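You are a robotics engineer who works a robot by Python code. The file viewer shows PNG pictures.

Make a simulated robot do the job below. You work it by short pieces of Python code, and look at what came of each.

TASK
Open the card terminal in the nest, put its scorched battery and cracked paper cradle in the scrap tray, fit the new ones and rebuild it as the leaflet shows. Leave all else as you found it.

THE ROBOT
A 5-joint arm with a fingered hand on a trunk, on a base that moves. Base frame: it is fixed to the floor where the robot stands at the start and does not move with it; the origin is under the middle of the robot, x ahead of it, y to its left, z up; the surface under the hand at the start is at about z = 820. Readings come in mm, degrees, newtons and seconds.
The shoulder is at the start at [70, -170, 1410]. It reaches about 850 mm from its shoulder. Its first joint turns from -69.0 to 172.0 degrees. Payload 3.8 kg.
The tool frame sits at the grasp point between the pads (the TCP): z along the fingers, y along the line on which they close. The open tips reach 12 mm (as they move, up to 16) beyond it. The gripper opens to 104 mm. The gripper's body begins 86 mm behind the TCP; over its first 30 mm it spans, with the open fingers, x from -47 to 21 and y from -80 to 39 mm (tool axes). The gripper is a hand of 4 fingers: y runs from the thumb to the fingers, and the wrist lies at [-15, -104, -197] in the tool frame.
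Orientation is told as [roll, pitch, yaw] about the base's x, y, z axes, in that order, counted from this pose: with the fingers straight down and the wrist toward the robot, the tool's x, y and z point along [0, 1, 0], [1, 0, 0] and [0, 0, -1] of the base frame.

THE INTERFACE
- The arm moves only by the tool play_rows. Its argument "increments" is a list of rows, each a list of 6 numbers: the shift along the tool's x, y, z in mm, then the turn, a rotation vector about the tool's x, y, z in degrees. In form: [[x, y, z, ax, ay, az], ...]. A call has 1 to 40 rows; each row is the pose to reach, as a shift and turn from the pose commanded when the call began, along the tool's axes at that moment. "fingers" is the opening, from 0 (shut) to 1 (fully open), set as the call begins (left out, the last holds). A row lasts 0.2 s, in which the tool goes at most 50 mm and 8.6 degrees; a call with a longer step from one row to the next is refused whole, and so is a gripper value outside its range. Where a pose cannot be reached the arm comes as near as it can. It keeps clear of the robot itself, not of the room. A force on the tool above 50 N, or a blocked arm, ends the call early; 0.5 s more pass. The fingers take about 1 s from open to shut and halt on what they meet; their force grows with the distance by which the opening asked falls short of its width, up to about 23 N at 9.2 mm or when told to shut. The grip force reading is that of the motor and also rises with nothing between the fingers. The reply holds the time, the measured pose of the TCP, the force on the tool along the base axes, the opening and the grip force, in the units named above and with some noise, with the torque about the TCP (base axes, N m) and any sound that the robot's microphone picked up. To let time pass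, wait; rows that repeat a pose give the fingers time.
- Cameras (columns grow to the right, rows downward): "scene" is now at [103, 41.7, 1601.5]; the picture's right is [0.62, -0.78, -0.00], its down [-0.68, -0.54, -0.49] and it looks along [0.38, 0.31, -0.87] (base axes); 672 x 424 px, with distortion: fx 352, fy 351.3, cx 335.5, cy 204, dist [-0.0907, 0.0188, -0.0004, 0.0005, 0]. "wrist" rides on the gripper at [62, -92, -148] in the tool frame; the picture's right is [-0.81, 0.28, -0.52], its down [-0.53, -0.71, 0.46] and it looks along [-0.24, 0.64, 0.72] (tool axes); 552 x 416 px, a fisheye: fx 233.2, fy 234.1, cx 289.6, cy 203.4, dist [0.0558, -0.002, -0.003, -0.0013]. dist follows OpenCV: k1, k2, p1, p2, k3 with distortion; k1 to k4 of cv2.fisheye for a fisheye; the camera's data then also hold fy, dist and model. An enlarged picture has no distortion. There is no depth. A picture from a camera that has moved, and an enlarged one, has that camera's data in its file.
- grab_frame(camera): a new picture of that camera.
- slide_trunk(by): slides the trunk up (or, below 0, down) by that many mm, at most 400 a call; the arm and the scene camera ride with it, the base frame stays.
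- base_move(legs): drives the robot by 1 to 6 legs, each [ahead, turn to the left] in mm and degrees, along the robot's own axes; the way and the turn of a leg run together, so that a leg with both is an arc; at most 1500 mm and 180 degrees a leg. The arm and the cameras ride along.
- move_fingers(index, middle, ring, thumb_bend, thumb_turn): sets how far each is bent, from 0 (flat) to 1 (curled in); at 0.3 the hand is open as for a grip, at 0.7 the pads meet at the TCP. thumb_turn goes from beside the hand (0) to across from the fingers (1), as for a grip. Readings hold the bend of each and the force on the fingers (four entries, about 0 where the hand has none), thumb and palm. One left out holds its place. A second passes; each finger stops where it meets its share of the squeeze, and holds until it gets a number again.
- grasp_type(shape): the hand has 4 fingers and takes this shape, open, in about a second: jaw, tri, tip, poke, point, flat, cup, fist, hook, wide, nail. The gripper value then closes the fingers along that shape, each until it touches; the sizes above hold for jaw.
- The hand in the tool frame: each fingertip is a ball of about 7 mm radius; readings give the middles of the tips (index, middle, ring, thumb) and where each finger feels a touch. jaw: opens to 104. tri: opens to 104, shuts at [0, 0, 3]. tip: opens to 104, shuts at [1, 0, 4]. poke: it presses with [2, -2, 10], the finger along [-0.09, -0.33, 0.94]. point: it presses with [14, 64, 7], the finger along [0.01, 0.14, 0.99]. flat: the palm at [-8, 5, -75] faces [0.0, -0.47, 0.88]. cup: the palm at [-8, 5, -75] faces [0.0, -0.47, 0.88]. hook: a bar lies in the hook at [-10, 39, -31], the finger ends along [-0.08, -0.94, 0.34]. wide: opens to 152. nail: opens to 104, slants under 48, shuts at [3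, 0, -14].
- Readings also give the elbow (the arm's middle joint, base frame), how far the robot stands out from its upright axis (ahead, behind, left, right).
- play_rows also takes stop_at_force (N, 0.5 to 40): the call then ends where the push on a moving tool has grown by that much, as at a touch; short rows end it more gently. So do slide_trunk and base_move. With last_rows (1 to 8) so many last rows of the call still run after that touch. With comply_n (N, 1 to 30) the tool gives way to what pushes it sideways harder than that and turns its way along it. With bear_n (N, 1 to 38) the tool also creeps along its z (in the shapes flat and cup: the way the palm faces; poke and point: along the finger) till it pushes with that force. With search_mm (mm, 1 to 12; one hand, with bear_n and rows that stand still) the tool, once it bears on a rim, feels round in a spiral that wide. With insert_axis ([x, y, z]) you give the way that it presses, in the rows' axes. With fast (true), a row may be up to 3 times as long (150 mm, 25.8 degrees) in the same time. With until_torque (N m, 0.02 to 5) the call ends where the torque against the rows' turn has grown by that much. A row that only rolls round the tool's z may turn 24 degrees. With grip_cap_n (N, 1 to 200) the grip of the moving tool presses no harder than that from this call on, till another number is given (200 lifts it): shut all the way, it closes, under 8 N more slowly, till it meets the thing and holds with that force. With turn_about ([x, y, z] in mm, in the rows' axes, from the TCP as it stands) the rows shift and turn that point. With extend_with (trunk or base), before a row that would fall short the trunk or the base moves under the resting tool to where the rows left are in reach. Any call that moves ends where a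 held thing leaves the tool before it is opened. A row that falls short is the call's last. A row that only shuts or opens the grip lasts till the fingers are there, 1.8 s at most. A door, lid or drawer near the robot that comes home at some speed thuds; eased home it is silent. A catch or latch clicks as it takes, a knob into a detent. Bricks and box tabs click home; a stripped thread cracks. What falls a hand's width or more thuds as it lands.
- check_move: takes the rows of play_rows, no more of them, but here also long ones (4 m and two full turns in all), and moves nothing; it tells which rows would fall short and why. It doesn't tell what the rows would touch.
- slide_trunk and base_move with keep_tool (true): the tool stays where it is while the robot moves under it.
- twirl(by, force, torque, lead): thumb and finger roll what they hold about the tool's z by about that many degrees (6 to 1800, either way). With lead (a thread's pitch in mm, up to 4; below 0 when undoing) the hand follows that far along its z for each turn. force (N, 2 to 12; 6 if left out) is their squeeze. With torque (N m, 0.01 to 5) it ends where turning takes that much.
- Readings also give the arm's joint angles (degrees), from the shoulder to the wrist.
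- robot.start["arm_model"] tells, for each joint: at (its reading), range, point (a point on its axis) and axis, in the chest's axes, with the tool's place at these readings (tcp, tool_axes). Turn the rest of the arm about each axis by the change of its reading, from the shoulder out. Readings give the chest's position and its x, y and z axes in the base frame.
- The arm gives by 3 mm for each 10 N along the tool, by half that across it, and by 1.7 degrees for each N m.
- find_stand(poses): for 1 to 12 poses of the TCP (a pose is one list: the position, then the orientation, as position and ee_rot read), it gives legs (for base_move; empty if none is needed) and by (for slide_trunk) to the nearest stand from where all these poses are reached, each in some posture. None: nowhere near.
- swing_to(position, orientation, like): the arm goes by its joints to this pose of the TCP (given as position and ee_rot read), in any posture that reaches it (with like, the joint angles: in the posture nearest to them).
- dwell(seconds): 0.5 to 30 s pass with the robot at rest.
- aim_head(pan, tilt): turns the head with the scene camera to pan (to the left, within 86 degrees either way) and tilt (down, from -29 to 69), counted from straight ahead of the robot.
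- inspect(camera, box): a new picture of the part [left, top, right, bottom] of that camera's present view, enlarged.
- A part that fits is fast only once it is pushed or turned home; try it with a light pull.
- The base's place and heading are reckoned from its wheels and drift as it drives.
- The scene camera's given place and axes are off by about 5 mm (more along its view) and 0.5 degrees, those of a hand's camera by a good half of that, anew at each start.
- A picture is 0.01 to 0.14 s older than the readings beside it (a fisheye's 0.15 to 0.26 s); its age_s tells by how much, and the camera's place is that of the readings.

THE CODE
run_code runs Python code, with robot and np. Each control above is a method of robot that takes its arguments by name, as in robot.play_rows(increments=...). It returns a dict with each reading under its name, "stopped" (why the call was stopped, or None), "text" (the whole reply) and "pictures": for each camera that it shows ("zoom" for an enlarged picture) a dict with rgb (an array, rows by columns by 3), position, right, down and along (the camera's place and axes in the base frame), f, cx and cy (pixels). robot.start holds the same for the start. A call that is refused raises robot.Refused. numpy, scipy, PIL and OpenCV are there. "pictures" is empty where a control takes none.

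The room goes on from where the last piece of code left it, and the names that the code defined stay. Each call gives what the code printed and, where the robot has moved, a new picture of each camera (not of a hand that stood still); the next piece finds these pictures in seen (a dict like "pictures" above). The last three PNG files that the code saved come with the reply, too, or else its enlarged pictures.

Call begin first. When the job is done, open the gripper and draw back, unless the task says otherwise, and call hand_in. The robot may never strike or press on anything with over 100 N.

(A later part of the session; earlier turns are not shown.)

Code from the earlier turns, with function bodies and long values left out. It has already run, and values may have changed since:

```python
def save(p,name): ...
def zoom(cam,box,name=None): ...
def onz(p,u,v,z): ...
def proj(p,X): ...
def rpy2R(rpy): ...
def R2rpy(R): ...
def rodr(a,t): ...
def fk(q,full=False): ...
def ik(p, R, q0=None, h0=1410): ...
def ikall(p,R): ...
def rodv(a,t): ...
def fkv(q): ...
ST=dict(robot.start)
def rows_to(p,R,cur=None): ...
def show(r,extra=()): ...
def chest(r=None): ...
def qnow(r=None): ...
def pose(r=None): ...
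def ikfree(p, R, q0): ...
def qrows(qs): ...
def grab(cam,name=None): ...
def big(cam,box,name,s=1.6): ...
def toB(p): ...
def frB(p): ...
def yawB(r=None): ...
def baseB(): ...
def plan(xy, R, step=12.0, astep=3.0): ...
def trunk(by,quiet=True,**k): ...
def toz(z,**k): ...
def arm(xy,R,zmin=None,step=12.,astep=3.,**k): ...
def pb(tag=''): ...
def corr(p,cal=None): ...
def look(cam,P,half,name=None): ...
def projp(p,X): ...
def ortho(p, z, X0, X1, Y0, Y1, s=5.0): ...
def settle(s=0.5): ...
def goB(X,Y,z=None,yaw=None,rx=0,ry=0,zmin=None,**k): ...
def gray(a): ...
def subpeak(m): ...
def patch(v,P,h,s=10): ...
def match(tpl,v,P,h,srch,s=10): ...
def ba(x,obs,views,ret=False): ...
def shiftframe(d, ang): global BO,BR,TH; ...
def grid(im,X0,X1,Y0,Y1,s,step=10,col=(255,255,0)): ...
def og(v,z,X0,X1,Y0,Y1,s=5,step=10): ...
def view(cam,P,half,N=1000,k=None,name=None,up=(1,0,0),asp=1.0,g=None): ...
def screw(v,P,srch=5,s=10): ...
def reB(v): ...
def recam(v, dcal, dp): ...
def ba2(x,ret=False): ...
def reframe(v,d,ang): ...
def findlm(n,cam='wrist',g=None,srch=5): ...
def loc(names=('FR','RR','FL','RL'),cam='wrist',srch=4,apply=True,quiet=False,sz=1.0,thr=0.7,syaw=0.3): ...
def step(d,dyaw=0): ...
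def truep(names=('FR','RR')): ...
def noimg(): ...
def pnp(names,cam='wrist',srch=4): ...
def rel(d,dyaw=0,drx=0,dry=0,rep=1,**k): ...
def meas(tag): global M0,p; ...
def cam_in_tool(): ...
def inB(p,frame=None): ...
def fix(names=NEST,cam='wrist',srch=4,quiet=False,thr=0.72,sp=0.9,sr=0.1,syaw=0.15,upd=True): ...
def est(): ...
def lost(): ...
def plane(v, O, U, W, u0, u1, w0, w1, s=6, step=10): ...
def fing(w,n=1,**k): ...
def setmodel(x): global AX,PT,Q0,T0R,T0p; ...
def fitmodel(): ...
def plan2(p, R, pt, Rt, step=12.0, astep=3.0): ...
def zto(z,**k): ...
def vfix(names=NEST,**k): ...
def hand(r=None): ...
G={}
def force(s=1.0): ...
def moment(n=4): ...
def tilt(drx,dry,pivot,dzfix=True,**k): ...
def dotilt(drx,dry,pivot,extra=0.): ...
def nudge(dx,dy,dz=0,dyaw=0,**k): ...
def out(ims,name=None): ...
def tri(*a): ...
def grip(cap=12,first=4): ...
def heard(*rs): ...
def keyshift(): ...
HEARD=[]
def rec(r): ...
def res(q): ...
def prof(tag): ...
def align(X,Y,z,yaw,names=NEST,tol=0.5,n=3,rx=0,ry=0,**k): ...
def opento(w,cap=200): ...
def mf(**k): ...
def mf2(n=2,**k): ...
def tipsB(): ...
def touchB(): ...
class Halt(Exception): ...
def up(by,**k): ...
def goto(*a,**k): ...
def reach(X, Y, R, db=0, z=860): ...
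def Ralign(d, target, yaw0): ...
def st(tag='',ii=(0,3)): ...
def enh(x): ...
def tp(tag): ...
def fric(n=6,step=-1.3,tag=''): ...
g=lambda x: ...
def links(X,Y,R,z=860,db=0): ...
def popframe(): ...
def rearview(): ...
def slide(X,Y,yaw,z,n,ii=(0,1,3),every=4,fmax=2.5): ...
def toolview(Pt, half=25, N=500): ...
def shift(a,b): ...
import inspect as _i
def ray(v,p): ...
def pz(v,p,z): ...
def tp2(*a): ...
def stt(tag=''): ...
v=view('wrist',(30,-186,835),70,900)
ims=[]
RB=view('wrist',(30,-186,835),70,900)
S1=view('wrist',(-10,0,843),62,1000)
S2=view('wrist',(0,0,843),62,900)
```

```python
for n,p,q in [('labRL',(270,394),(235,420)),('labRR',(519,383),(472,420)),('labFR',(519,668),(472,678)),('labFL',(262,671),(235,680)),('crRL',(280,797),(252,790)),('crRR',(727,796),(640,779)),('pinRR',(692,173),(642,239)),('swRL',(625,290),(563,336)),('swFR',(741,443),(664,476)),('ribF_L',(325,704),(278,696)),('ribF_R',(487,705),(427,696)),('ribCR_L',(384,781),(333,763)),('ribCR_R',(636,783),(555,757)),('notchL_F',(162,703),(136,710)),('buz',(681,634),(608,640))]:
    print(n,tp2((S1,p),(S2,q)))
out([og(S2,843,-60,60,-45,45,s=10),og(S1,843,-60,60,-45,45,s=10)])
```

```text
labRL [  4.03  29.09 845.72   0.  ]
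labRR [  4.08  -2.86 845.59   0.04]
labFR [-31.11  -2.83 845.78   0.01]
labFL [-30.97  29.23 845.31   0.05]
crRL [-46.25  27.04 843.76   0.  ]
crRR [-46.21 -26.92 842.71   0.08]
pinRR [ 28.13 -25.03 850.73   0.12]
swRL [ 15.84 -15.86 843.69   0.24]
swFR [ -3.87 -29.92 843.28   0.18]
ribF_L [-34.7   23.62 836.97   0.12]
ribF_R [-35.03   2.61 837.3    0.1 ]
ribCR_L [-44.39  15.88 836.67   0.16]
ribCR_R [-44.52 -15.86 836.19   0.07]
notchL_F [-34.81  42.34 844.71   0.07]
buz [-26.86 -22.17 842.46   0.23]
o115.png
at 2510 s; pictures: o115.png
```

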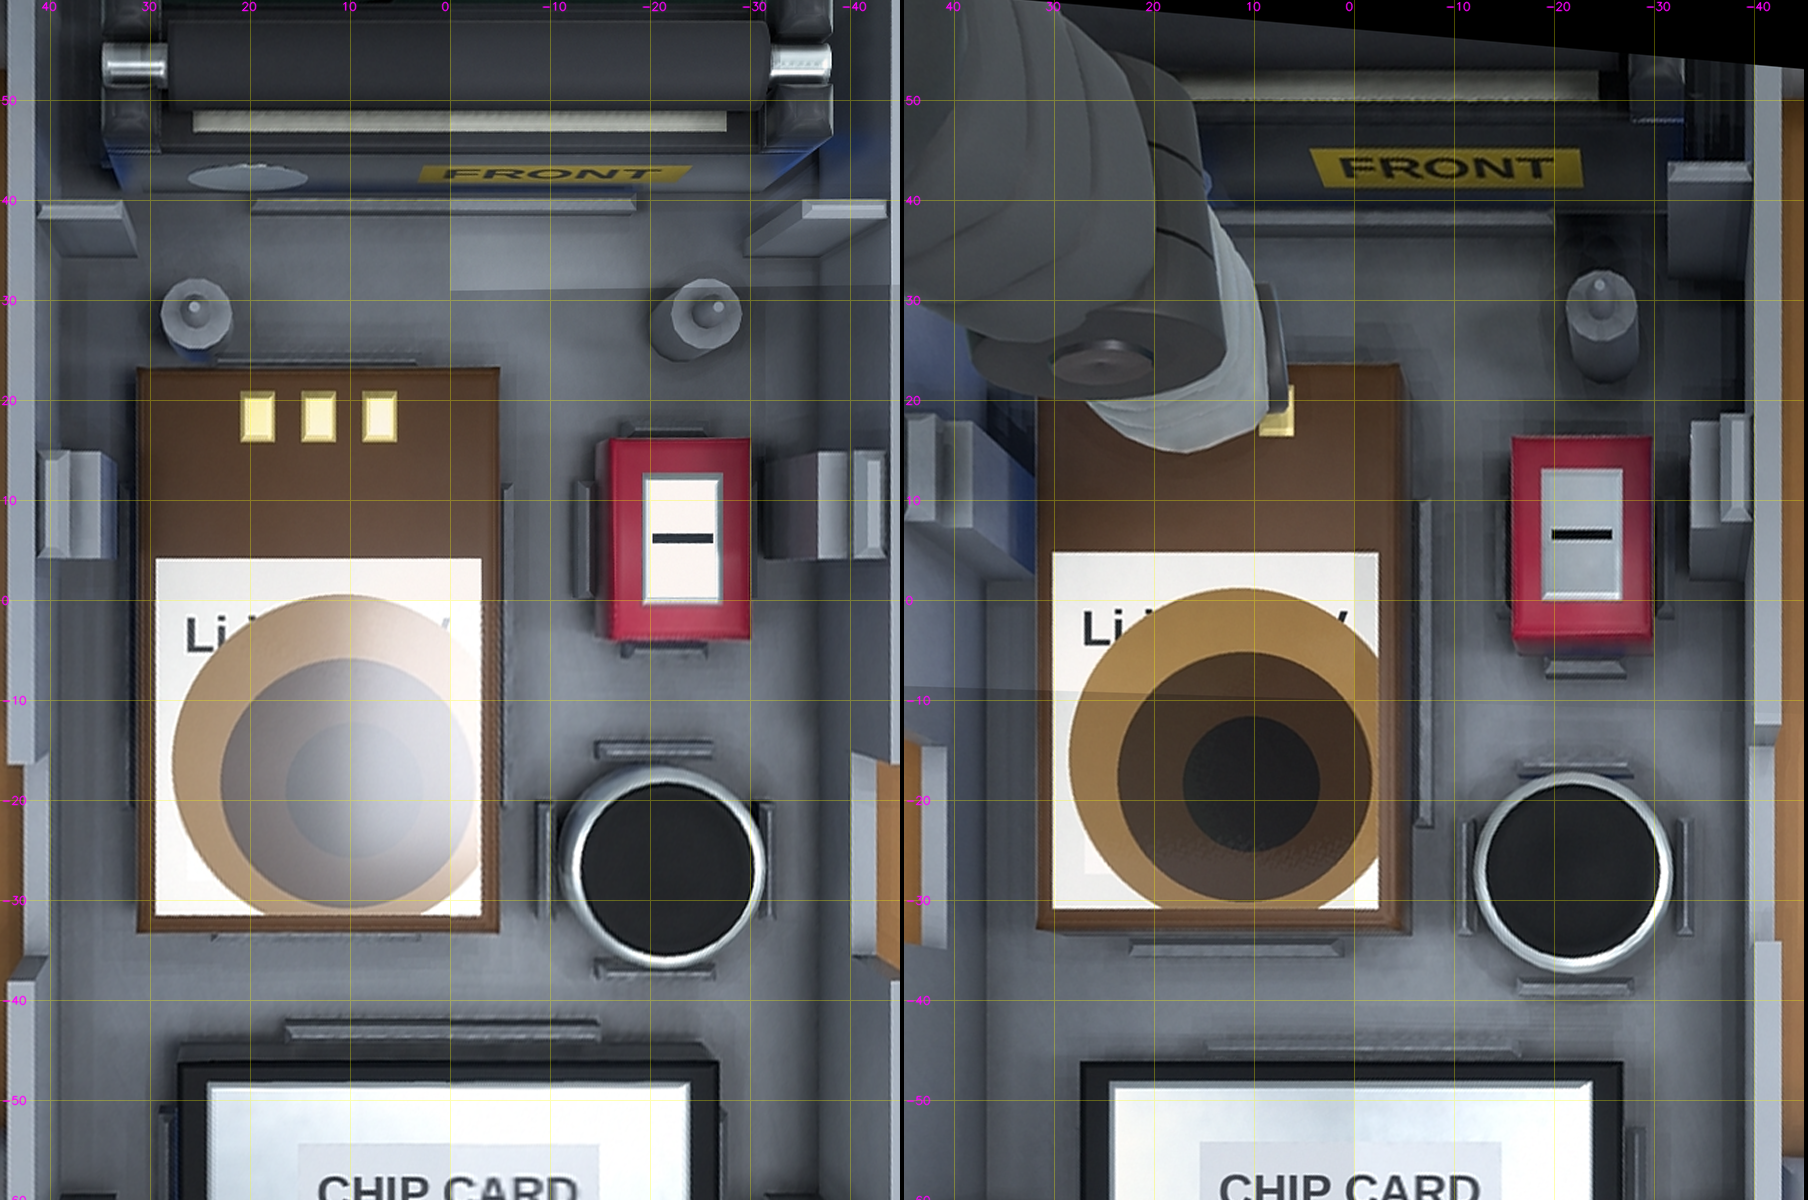

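```python
for yaw in (90,110,130,150,180):
    R=rpy2R(0,0,yaw) if False else None
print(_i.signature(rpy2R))
goto(20,60,890,120); goto(-4.5,13,885,180)
opento(55); print(ST['width'],ST['fingertips'])
vfix()
print(tipsB().round(1))
R180=est()[1]
def Ryaw(y,R0=R180):
    a=np.radians(y-180); return np.array([[np.cos(a),-np.sin(a),0],[np.sin(a),np.cos(a),0],[0,0,1]])@R0
for X,Y in [(145,170),(150,200),(160,230),(310,155)]:
    for y in (75,90,110,130,150):
        print(X,Y,y,[ (db,reach(X,Y,Ryaw(y),db,850)[2]) for db in (0,100,200,300,400,500)])
v=view('wrist',(-5,13,845),50,900); out([v['rgb']])
```

```text
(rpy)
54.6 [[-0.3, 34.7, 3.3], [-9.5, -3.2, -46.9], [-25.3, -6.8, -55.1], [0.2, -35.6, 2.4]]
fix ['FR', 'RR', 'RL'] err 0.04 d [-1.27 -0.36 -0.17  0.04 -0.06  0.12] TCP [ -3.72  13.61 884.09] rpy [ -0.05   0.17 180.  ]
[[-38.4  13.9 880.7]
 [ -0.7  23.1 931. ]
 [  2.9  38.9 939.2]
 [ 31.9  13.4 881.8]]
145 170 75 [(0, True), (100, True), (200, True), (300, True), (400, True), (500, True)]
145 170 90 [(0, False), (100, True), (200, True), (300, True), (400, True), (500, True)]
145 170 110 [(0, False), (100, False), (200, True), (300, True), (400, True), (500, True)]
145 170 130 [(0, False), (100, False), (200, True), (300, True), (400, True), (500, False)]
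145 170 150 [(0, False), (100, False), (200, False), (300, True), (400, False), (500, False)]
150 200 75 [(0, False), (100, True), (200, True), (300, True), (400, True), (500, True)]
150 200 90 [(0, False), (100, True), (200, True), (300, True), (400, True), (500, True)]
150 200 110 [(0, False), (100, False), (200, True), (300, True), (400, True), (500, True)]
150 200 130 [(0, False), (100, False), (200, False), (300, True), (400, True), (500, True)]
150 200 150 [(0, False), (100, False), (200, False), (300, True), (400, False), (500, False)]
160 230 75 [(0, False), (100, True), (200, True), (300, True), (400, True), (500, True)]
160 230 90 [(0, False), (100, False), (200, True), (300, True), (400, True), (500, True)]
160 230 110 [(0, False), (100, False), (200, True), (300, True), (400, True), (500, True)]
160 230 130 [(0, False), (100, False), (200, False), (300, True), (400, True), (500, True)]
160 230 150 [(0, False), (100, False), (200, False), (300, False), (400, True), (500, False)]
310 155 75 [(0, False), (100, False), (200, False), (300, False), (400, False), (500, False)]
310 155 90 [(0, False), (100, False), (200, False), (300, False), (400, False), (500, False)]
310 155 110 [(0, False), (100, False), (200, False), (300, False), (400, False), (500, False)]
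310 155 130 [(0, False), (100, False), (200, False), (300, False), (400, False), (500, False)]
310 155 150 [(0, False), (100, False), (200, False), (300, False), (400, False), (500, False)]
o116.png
at 2523 s; pictures: scene, wrist, o116.png
```

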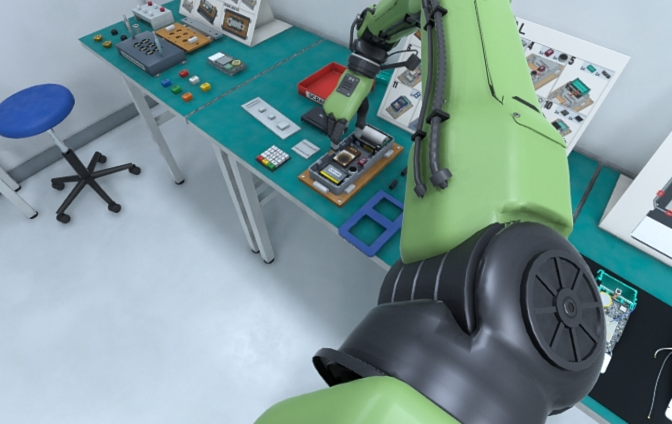

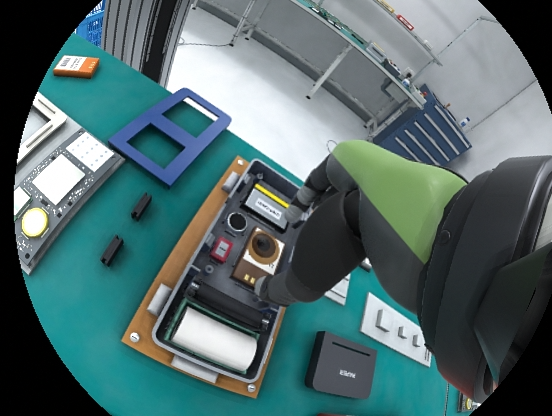

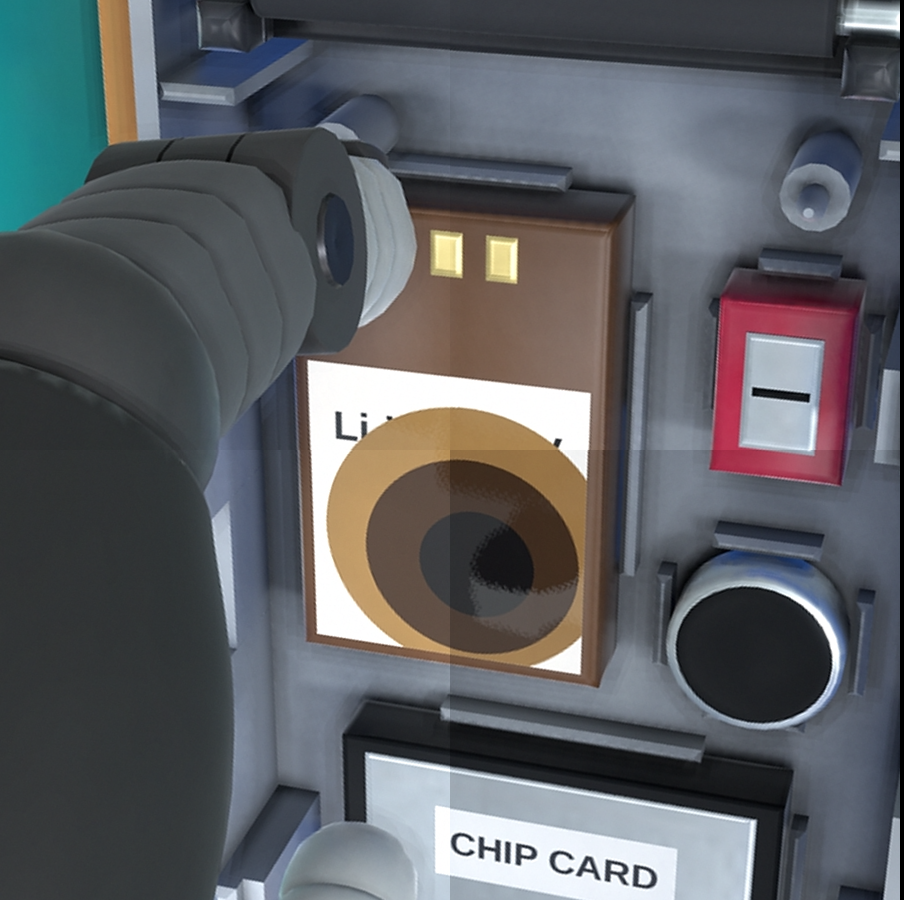

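```python
opento(60); opento(54)
align(-3.9,12.3,862,180)
print(ST['width'],ST['fingertips'])
zto(855,stop_at_force=3); stt()
for i in range(5):
    r=up(-1.5); settle(0.5); stt(str(i))
    if force(0.5)[2]>6: break
v=view('wrist',(-5,13,845),45,900); out([v['rgb']])
```

```text
aligned [ -4.11  11.9  862.5 ] [  -0.04   -0.01 -179.99] tries 2
53.5 [[0.2, 33.7, 4.0], [-9.5, -3.2, -46.9], [-25.3, -6.8, -55.1], [-0.5, -35.0, 3.4]]
 w 53.5 tcp [ -4.1  11.9 855. ] F [ 0.22 -0.23 -0.24] ff [0.1, 0.1] tips [[-37.8, 11.7, 851.0], [30.9, 12.4, 851.6]] touch []
0 w 53.6 tcp [ -4.1  11.9 853.5] F [ 0.23 -0.2  -0.02] ff [0.0, 0.1] tips [[-37.8, 11.7, 849.5], [30.9, 12.4, 850.1]] touch []
1 w 53.7 tcp [ -4.1  11.9 852. ] F [ 0.08 -0.13  0.91] ff [0.1, 0.1] tips [[-37.8, 11.7, 848.0], [30.9, 12.4, 848.6]] touch []
2 w 54.2 tcp [ -4.1  11.9 850.5] F [-0.4  -0.3   0.92] ff [0.6, 0.1] tips [[-37.8, 11.7, 846.5], [30.9, 12.4, 847.1]] touch [[-31.3, 13.0, 844.1], None, None, None]
3 w 54.3 tcp [ -4.1  11.9 849. ] F [-0.42  0.09  1.03] ff [1.0, 0.3] tips [[-38.7, 12.1, 846.1], [30.9, 12.4, 845.6]] touch [[-32.1, 11.7, 844.4], None, None, None]
4 w 54.0 tcp [ -4.1  11.9 847.5] F [-0.    0.26  2.35] ff [3.3, 0.5] tips [[-37.8, 11.8, 843.0], [30.9, 12.4, 844.1]] touch [[-37.6, 11.1, 842.6], None, None, [23.8, 11.6, 843.5]]
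o117.png
at 2542 s; pictures: scene, wrist, o117.png
```

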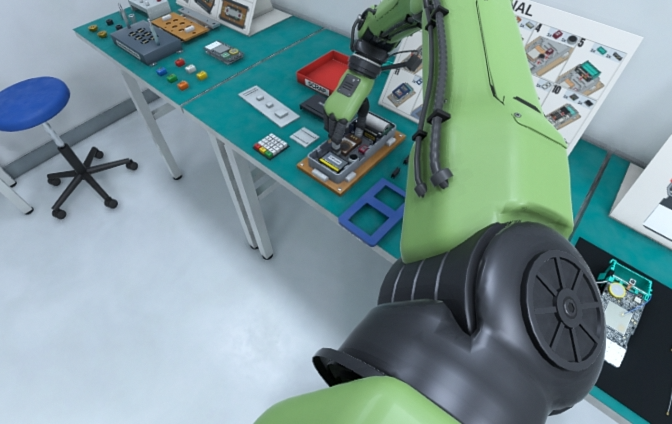

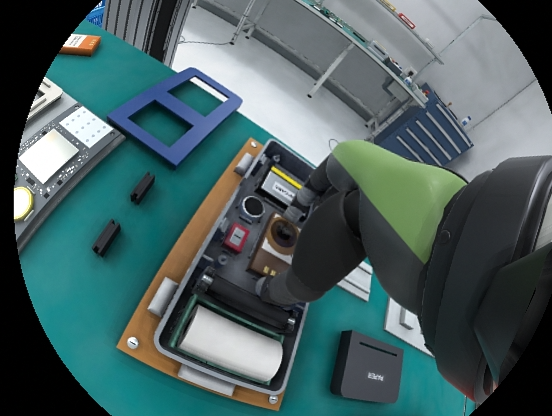

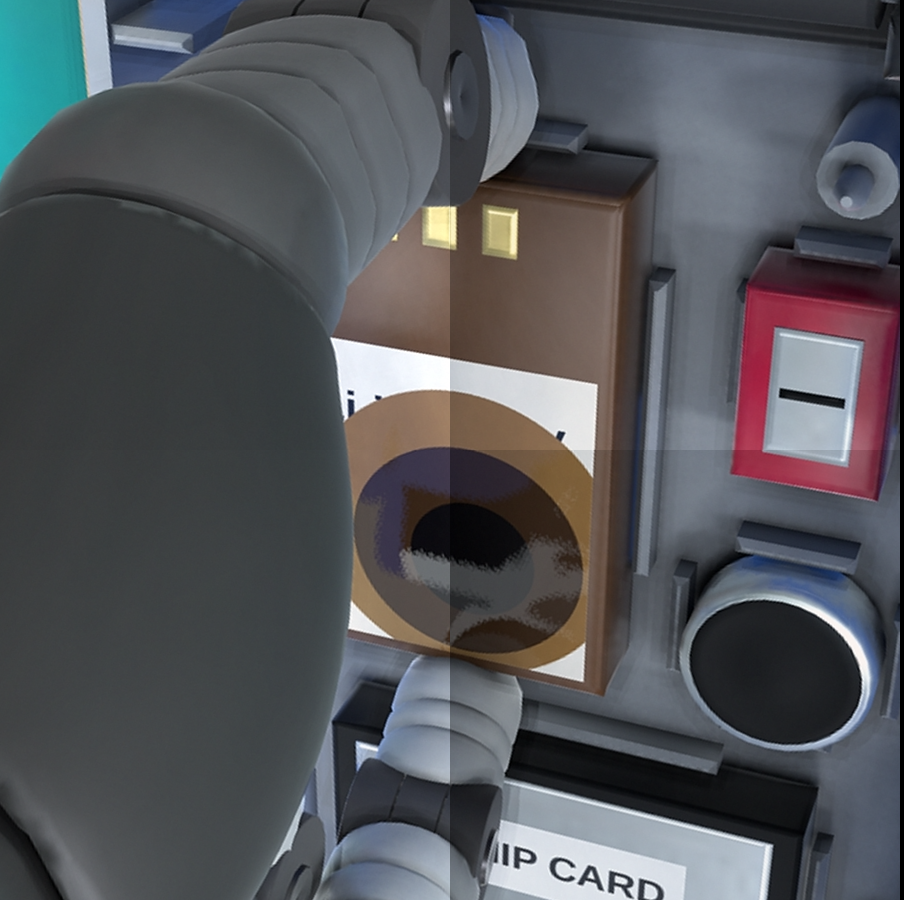

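```python
grip(8,4); stt('g')
ims=[]
for dz in (1.5,1.5,2,4):
    up(dz,stop_at_force=6); settle(0.5); stt(str(dz))
    ims.append(view('wrist',(-15,8,845),45,470)['rgb'])
out(ims); print(HEARD[-2:])
```

```text
w 50.8 ff 8.2 [7.5, 0.0, 0.0, 0.1, 7.0, 0.0] tips [[1.4, 31.7, 4.1], [-9.4, -3.4, -58.0], [-25.4, -3.9, -65.4], [0.2, -33.6, 3.6]] F [-0.6, -0.3, 0.4] M [-0.01, 0.05, -0.02]
touch [[1.1, 28.4, 3.9], None, None, [0.2, -28.4, 4.0]] F [-0.58  0.05  1.18]
g w 50.8 tcp [ -4.1  11.9 847.5] F [-0.53 -0.21  1.18] ff [7.4, 7.1] tips [[-35.8, 10.5, 843.4], [29.5, 11.7, 843.9]] touch [[-32.0, 11.5, 843.2], None, None, [23.9, 12.4, 843.6]]
1.5 w 50.4 tcp [ -4.1  11.9 849. ] F [-0.49 -0.09 -1.  ] ff [7.5, 6.5] tips [[-37.4, 11.2, 845.4], [29.5, 12.2, 846.1]] touch [[-31.5, 11.3, 845.3], None, None, [23.6, 11.8, 845.2]]
1.5 w 50.3 tcp [ -4.1  11.9 850.5] F [-0.98 -0.96 -1.77] ff [7.4, 6.0] tips [[-37.5, 10.7, 845.8], [29.5, 12.2, 847.6]] touch [[-32.1, 11.3, 845.0], None, None, [23.0, 12.0, 845.9]]
2 w 49.6 tcp [ -4.1  11.9 852.5] F [-1.68 -0.98 -1.09] ff [4.4, 3.0] tips [[-37.5, 10.7, 848.6], [28.4, 12.5, 849.2]] touch [[-32.5, 11.4, 846.5], None, None, [23.5, 11.5, 845.1]]
4 w 21.7 tcp [ -4.1  11.9 856.5] F [ 0.09 -0.46  2.28] ff [3.1, 0.0] tips [[-13.9, 10.2, 855.3], [6.6, 10.7, 856.4]] touch [[-15.6, 7.7, 844.0], None, None, None]
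o118.png
[(2174.7, 'heard: pop'), (2216.2, 'heard: snap')]
at 2553 s; pictures: scene, wrist, o118.png
```

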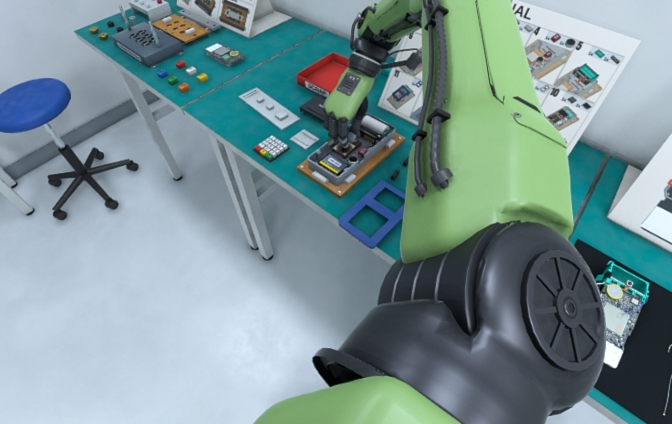

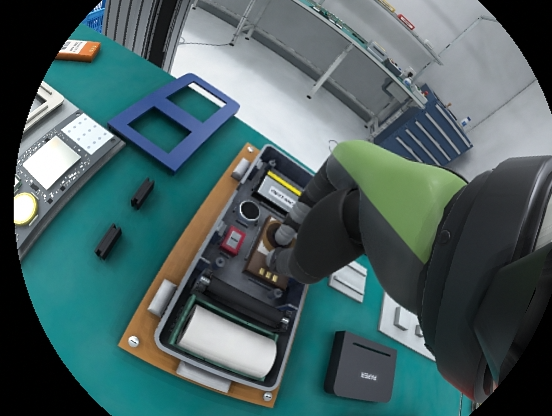

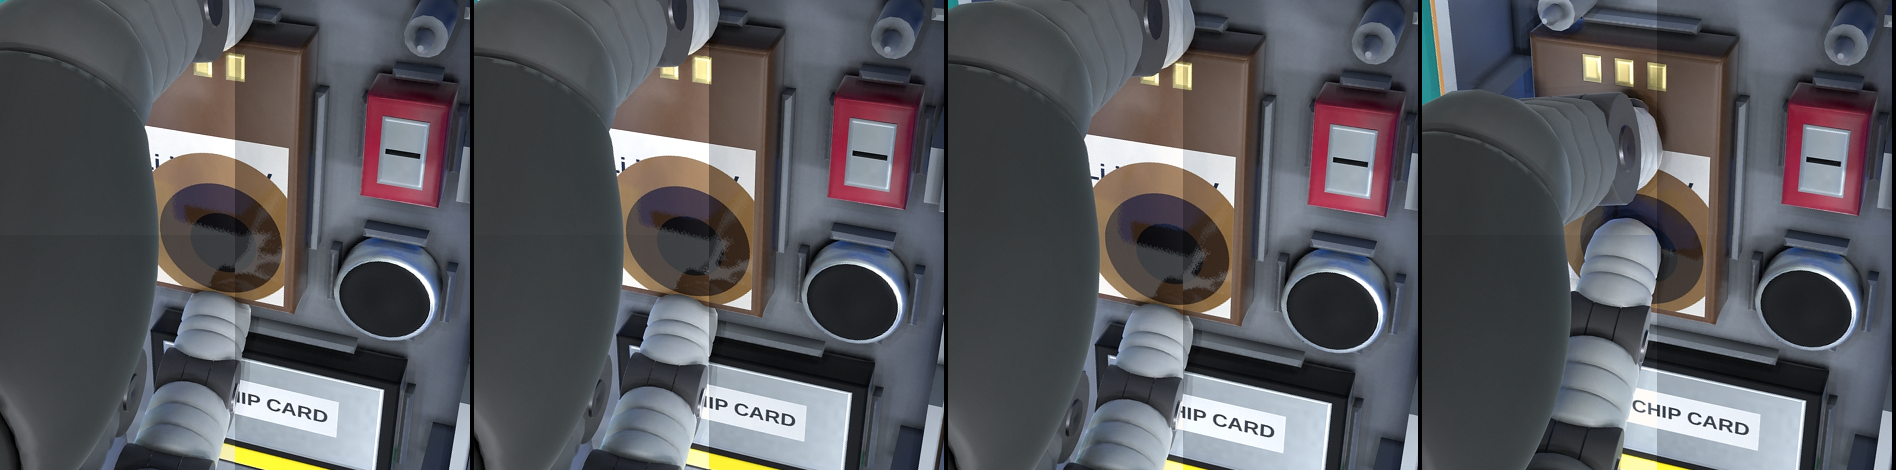

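```python
up(8); opento(56); stt()
import linecache
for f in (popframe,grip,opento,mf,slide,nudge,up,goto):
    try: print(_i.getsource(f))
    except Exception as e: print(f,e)
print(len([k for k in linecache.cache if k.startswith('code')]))
print(HEARD)
noimg()
```

```text
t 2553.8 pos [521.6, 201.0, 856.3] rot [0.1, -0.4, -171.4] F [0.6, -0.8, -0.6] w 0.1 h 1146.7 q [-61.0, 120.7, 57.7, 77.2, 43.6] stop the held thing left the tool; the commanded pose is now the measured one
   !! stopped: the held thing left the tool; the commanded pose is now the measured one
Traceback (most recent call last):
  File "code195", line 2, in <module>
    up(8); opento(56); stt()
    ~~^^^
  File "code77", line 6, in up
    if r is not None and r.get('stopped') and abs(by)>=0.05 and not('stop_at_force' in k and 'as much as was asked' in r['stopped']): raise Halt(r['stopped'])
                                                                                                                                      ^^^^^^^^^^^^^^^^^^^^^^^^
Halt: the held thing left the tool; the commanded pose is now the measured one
at 2554 s; pictures: scene, wrist
```

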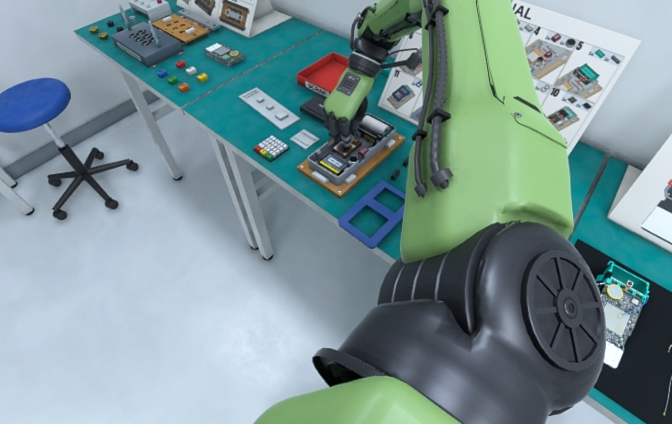

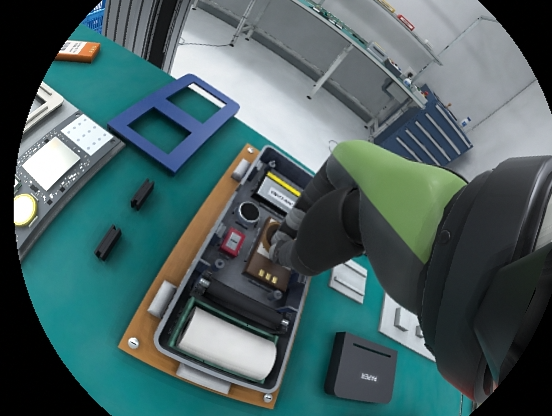

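```python
up(8); opento(56); stt()
import linecache
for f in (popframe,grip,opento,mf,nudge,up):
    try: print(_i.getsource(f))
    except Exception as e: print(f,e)
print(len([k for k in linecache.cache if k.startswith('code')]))
print(HEARD)
noimg()
```

```text
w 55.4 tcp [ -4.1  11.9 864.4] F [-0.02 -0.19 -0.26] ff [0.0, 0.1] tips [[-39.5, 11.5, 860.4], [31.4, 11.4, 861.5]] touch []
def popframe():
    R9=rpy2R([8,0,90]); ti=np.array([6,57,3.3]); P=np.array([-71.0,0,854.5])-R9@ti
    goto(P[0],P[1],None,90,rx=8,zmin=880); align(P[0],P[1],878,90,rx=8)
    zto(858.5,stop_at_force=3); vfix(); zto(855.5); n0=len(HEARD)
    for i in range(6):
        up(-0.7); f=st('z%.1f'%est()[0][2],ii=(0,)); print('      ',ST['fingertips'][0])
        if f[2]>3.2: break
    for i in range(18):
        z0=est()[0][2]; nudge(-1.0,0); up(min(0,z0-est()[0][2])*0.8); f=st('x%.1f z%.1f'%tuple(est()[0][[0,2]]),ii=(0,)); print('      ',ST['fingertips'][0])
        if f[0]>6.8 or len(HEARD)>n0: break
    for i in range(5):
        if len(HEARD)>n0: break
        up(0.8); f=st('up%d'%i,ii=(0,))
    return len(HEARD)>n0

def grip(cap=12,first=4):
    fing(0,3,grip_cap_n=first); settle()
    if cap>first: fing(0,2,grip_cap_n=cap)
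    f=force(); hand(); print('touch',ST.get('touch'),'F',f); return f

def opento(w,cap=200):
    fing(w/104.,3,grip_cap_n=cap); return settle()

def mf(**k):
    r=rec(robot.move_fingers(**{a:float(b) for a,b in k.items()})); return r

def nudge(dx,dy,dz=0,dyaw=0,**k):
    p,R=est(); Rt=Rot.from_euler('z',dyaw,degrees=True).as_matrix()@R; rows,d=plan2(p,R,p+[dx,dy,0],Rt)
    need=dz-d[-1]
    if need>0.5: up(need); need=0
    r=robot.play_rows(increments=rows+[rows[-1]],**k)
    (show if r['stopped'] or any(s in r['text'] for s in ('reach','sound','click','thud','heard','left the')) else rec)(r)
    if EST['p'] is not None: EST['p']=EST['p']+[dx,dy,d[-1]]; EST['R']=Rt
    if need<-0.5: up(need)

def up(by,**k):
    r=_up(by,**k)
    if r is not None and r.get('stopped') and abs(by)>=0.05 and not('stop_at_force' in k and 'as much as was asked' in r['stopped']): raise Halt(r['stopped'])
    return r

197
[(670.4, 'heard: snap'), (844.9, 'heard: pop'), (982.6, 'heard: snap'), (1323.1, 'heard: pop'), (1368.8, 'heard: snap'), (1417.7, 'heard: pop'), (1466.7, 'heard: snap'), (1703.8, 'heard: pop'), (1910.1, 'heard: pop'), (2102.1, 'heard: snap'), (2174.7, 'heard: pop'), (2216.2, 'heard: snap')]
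at 2557 s; pictures: scene, wrist, a.png
```

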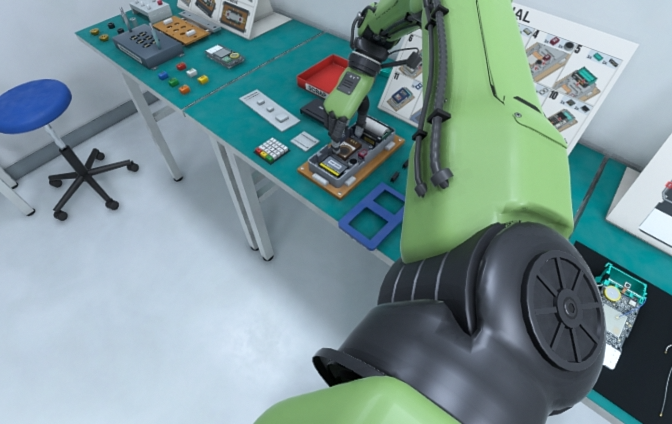

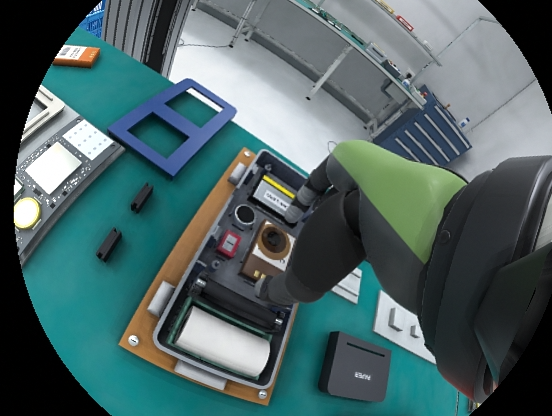

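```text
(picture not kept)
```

```python
opento(60); opento(55)
align(-4.3,12.3,862,180)
zto(853,stop_at_force=3)
for i in range(6):
    r=up(-1.3); F=force(0.6)
    if F[2]>3.2: break
stt('down')
grip(9,4); stt('g')
n0=len(HEARD)
for i in range(7):
    z0=est()[0][2]; nudge(1.0,0); up(min(0,z0-est()[0][2])); F=force(0.5); stt('x%d'%i)
    if len(HEARD)>n0 or abs(F[0])>8: break
print(HEARD[n0:])
v=view('wrist',(-15,8,845),45,900); out([v['rgb']])
```

```text
aligned [ -3.95  12.7  861.82] [   0.3    -0.09 -179.95] tries 2
down w 54.5 tcp [ -3.9  12.7 845.2] F [0.4  0.53 3.28] ff [5.2, 1.3] tips [[-38.9, 12.9, 841.5], [31.0, 13.4, 842.8]] touch [[-40.8, 10.7, 840.2], None, None, [39.8, 12.6, 851.1]]
w 50.4 ff 8.9 [9.1, 0.0, 0.1, 0.0, 9.0, 0.0] tips [[0.3, 31.3, 3.3], [-9.8, -3.2, -58.4], [-25.3, -3.5, -66.1], [0.0, -33.5, 2.1]] F [-0.1, -0.2, 0.1] M [0.01, 0.01, 0.03]
touch [[0.1, 27.5, 4.2], None, None, [-0.1, -28.0, 2.7]] F [ 0.14 -0.02  1.29]
g w 50.4 tcp [ -3.9  12.7 845.2] F [-0.09 -0.21  1.36] ff [9.1, 9.0] tips [[-35.3, 12.4, 842.0], [29.5, 12.7, 843.0]] touch [[-31.7, 12.7, 841.4], None, None, [24.1, 12.4, 842.9]]
x0 w 50.4 tcp [ -2.9  12.7 845.2] F [-1.01  0.1   2.46] ff [8.8, 8.2] tips [[-36.0, 13.2, 842.0], [30.5, 12.7, 843.0]] touch [[-31.1, 12.3, 840.9], None, None, [25.2, 12.5, 842.3]]
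x1 w 50.3 tcp [ -1.9  12.7 845.2] F [-2.42 -0.1   3.77] ff [10.2, 7.7] tips [[-35.9, 13.1, 841.6], [29.3, 12.5, 842.1]] touch [[-30.8, 12.9, 842.0], None, None, [25.0, 12.1, 842.0]]
x2 w 50.8 tcp [ -0.9  12.7 845.2] F [-3.79  0.82  2.04] ff [10.8, 7.0] tips [[-34.9, 13.1, 841.6], [30.3, 12.5, 842.1]] touch [[-30.6, 12.7, 841.7], None, None, [25.0, 12.8, 842.8]]
x3 w 51.4 tcp [  0.1  12.7 845.2] F [-3.94  0.68  2.86] ff [11.0, 6.9] tips [[-33.9, 13.1, 841.6], [30.8, 13.0, 842.0]] touch [[-29.5, 12.3, 841.4], None, None, [26.1, 12.5, 842.6]]
x4 w 51.8 tcp [  1.1  12.7 845.2] F [-5.2   1.12  1.76] ff [11.5, 6.1] tips [[-33.4, 12.7, 841.5], [31.8, 13.0, 842.0]] touch [[-30.7, 12.4, 841.2], None, None, [26.0, 12.2, 842.4]]
x5 w 52.3 tcp [  2.1  12.7 845.2] F [-7.04  1.41  1.42] ff [12.2, 6.0] tips [[-33.9, 12.9, 841.0], [31.8, 12.4, 842.3]] touch [[-30.3, 13.5, 841.1], None, None, [25.7, 12.6, 842.4]]
x6 w 52.3 tcp [  3.1  12.7 845.2] F [-7.46  1.35  1.25] ff [12.5, 6.1] tips [[-32.9, 12.9, 841.0], [32.8, 12.4, 842.3]] touch [[-29.0, 12.9, 841.6], None, None, [27.1, 12.5, 842.6]]
[]
o119.png
at 2592 s; pictures: scene, wrist, o119.png
```

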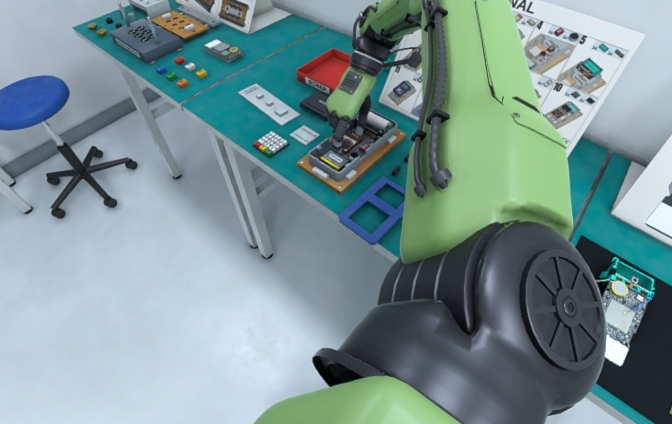

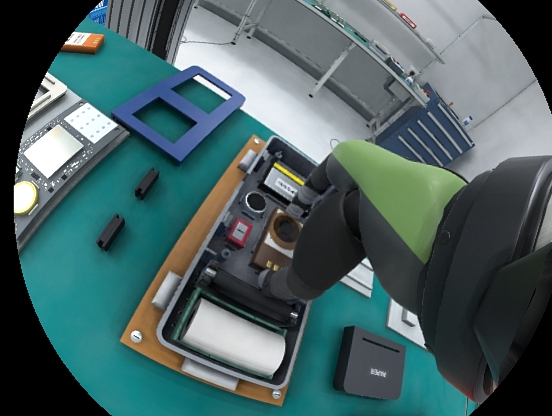

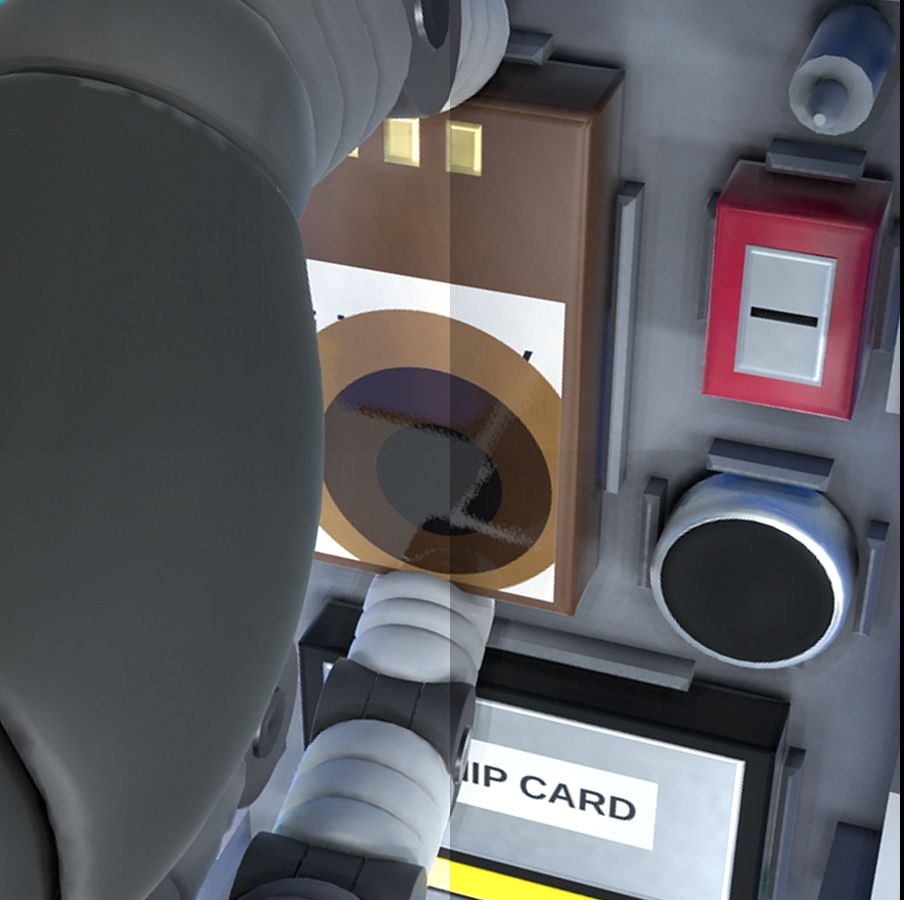

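```python
nudge(-1.0,0)
ims=[]
for i in range(8):
    up(0.8); stt('u%d'%i)
    if i%2==1: ims.append(view('wrist',(-15,8,845),45,470)['rgb'])
    if len(HEARD)>n0 or tipsB()[[0,3],2].mean()>847.2: break
print(HEARD[n0:])
ims.append(view('wrist',(-15,8,845),45,470)['rgb'])
out(ims[-4:])
```

```text
u0 w 52.2 tcp [  2.1  12.7 846. ] F [-4.98  0.9   1.89] ff [11.0, 6.3] tips [[-33.9, 12.9, 841.8], [31.8, 12.4, 843.1]] touch [[-29.5, 12.3, 842.2], None, None, [24.9, 12.8, 843.0]]
u1 w 52.3 tcp [  2.1  12.7 846.8] F [-5.42  0.57  0.  ] ff [11.0, 5.8] tips [[-33.9, 12.9, 842.6], [31.8, 12.4, 843.9]] touch [[-30.1, 12.2, 843.2], None, None, [25.8, 13.2, 843.3]]
u2 w 52.3 tcp [  2.1  12.7 847.6] F [-6.41  0.64 -1.92] ff [11.2, 5.2] tips [[-33.9, 12.9, 843.4], [31.8, 12.4, 844.7]] touch [[-30.0, 12.6, 843.8], None, None, [25.8, 13.8, 844.8]]
u3 w 52.3 tcp [  2.1  12.7 848.4] F [-6.23  0.62 -1.73] ff [11.4, 5.2] tips [[-33.9, 12.9, 844.2], [31.8, 12.4, 845.5]] touch [[-30.4, 13.5, 844.5], None, None, [25.9, 12.4, 846.2]]
u4 w 52.3 tcp [  2.1  12.7 849.2] F [-6.24  0.17 -2.04] ff [11.4, 4.8] tips [[-33.9, 12.9, 845.0], [31.8, 12.4, 846.3]] touch [[-30.1, 12.7, 845.4], None, None, [26.0, 13.3, 846.2]]
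u5 w 52.3 tcp [  2.1  12.7 850. ] F [-6.09  0.86 -1.59] ff [11.3, 4.5] tips [[-33.9, 12.9, 845.8], [31.8, 12.4, 847.1]] touch [[-29.8, 12.1, 846.4], None, None, [25.8, 12.1, 846.7]]
u6 w 52.3 tcp [  2.1  12.7 850.8] F [-6.52  0.85 -1.9 ] ff [11.2, 4.5] tips [[-33.9, 12.9, 846.6], [31.8, 12.4, 847.9]] touch [[-30.6, 12.5, 846.2], None, None, [25.7, 12.1, 847.2]]
[]
o120.png
at 2600 s; pictures: scene, wrist, o120.png
```

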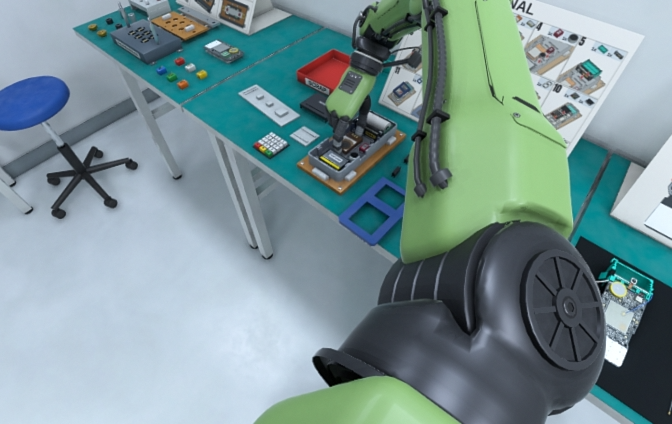

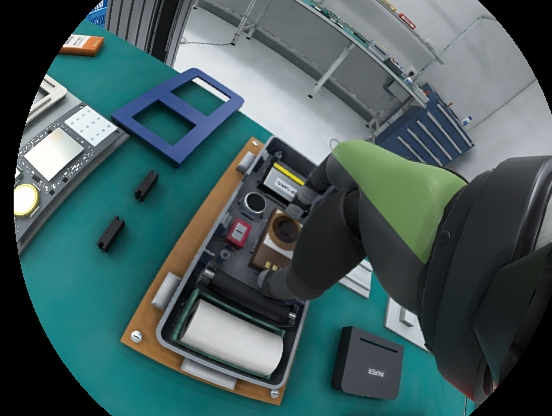

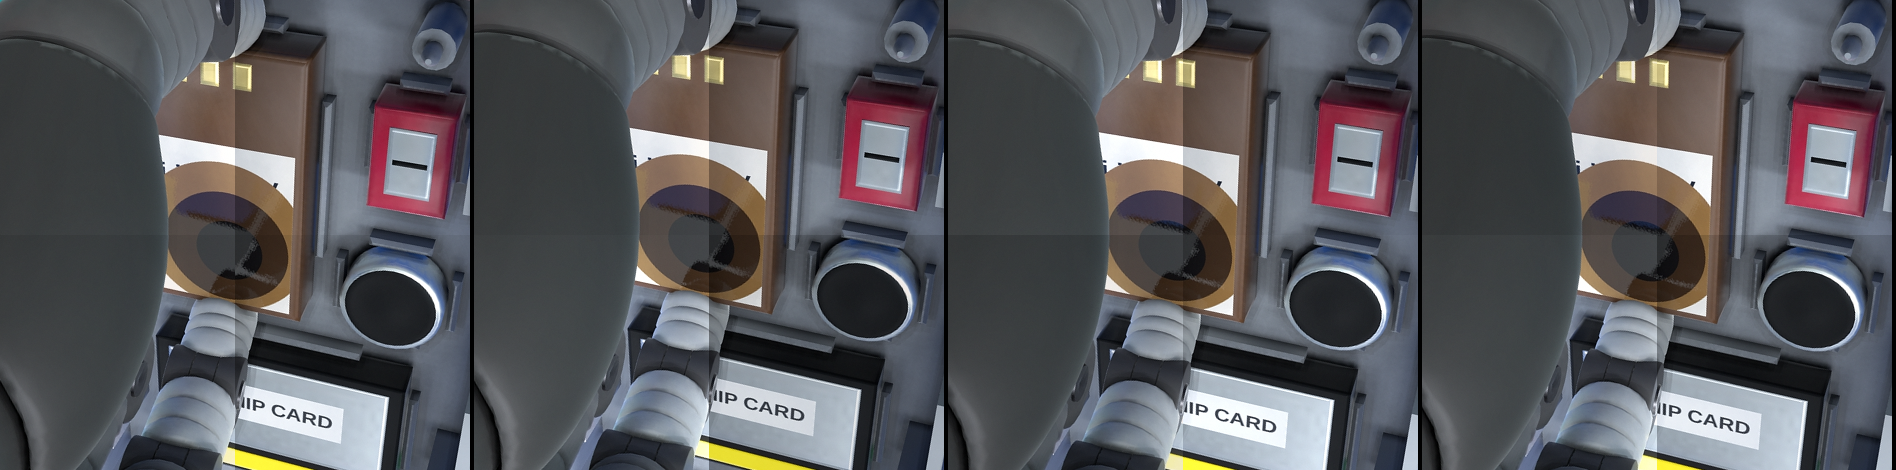

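```python
up(-4.3); stt('down')
for i in range(5):
    z0=est()[0][2]; nudge(-1.0,0); up(z0-est()[0][2])
stt('centred'); print(ST['bend'],ST['fingertips'])
def sta(tag=''):
    T=tipsB(); print(tag,'tcp',est()[0].round(1),'F',force(0.6),'bend',ST['bend'],'ff',ST['finger forces'],'\n    tips',T.round(1).tolist(),'touch',[None if t is None else t.round(1).tolist() for t in touchB()])
b=ST['bend'][2]
for k in (0.04,0.08):
    mf(ring=b-k); sta('ring')
v=view('wrist',(-15,25,850),45,900); s=view('scene',(-10,20,860),70,900); out([v['rgb'],s['rgb']])
```

```text
>> 2601.0 heard: pop
t 2601.0 pos [526.0, 200.2, 846.4] rot [0.1, 0.2, -171.4] F [-5.7, 0.0, 0.1] w 52.3 h 1137.6 q [-61.7, 120.6, 56.7, 77.5, 43.1] stop None
   !! heard: pop
down w 52.3 tcp [  2.1  12.7 846.5] F [-5.49  0.49  0.96] ff [11.1, 5.6] tips [[-33.9, 12.9, 842.3], [31.8, 12.4, 843.6]] touch [[-29.6, 13.2, 842.7], None, None, [25.9, 12.6, 842.7]]
centred w 50.6 tcp [ -2.9  12.7 846.5] F [-0.62 -1.25  2.89] ff [9.2, 8.4] tips [[-36.2, 12.7, 842.2], [30.3, 12.2, 843.6]] touch [[-32.2, 12.4, 841.7], None, None, [23.7, 11.5, 843.4]]
[0.5, 1.0, 1.0, 0.51, 1.0] [[0.0, 33.2, 4.4], [-9.8, -3.2, -58.4], [-25.3, -3.5, -66.1], [0.5, -33.3, 2.8]]
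ring tcp [ -2.9  12.7 846.5] F [-0.18 -0.92  2.85] bend [0.5, 1.0, 1.0, 0.51, 1.0] ff [9.2, 0.1, 0.0, 0.0, 8.8, 0.1] 
    tips [[-36.2, 12.7, 842.2], [0.3, 22.8, 904.8], [2.7, 38.1, 909.0], [30.0, 12.7, 843.7]] touch [[-31.6, 12.4, 842.6], None, None, [23.9, 12.6, 843.8]]
ring tcp [ -2.9  12.7 846.5] F [-0.13 -0.66  2.86] bend [0.5, 1.0, 0.98, 0.51, 1.0] ff [9.2, 0.1, 0.0, 0.0, 8.7, 0.1] 
    tips [[-36.2, 12.7, 842.2], [0.3, 22.8, 904.8], [4.0, 38.8, 906.5], [30.0, 12.7, 843.7]] touch [[-31.9, 13.4, 841.6], None, None, [24.4, 12.4, 843.8]]
o121.png
at 2610 s; pictures: scene, wrist, o121.png
```

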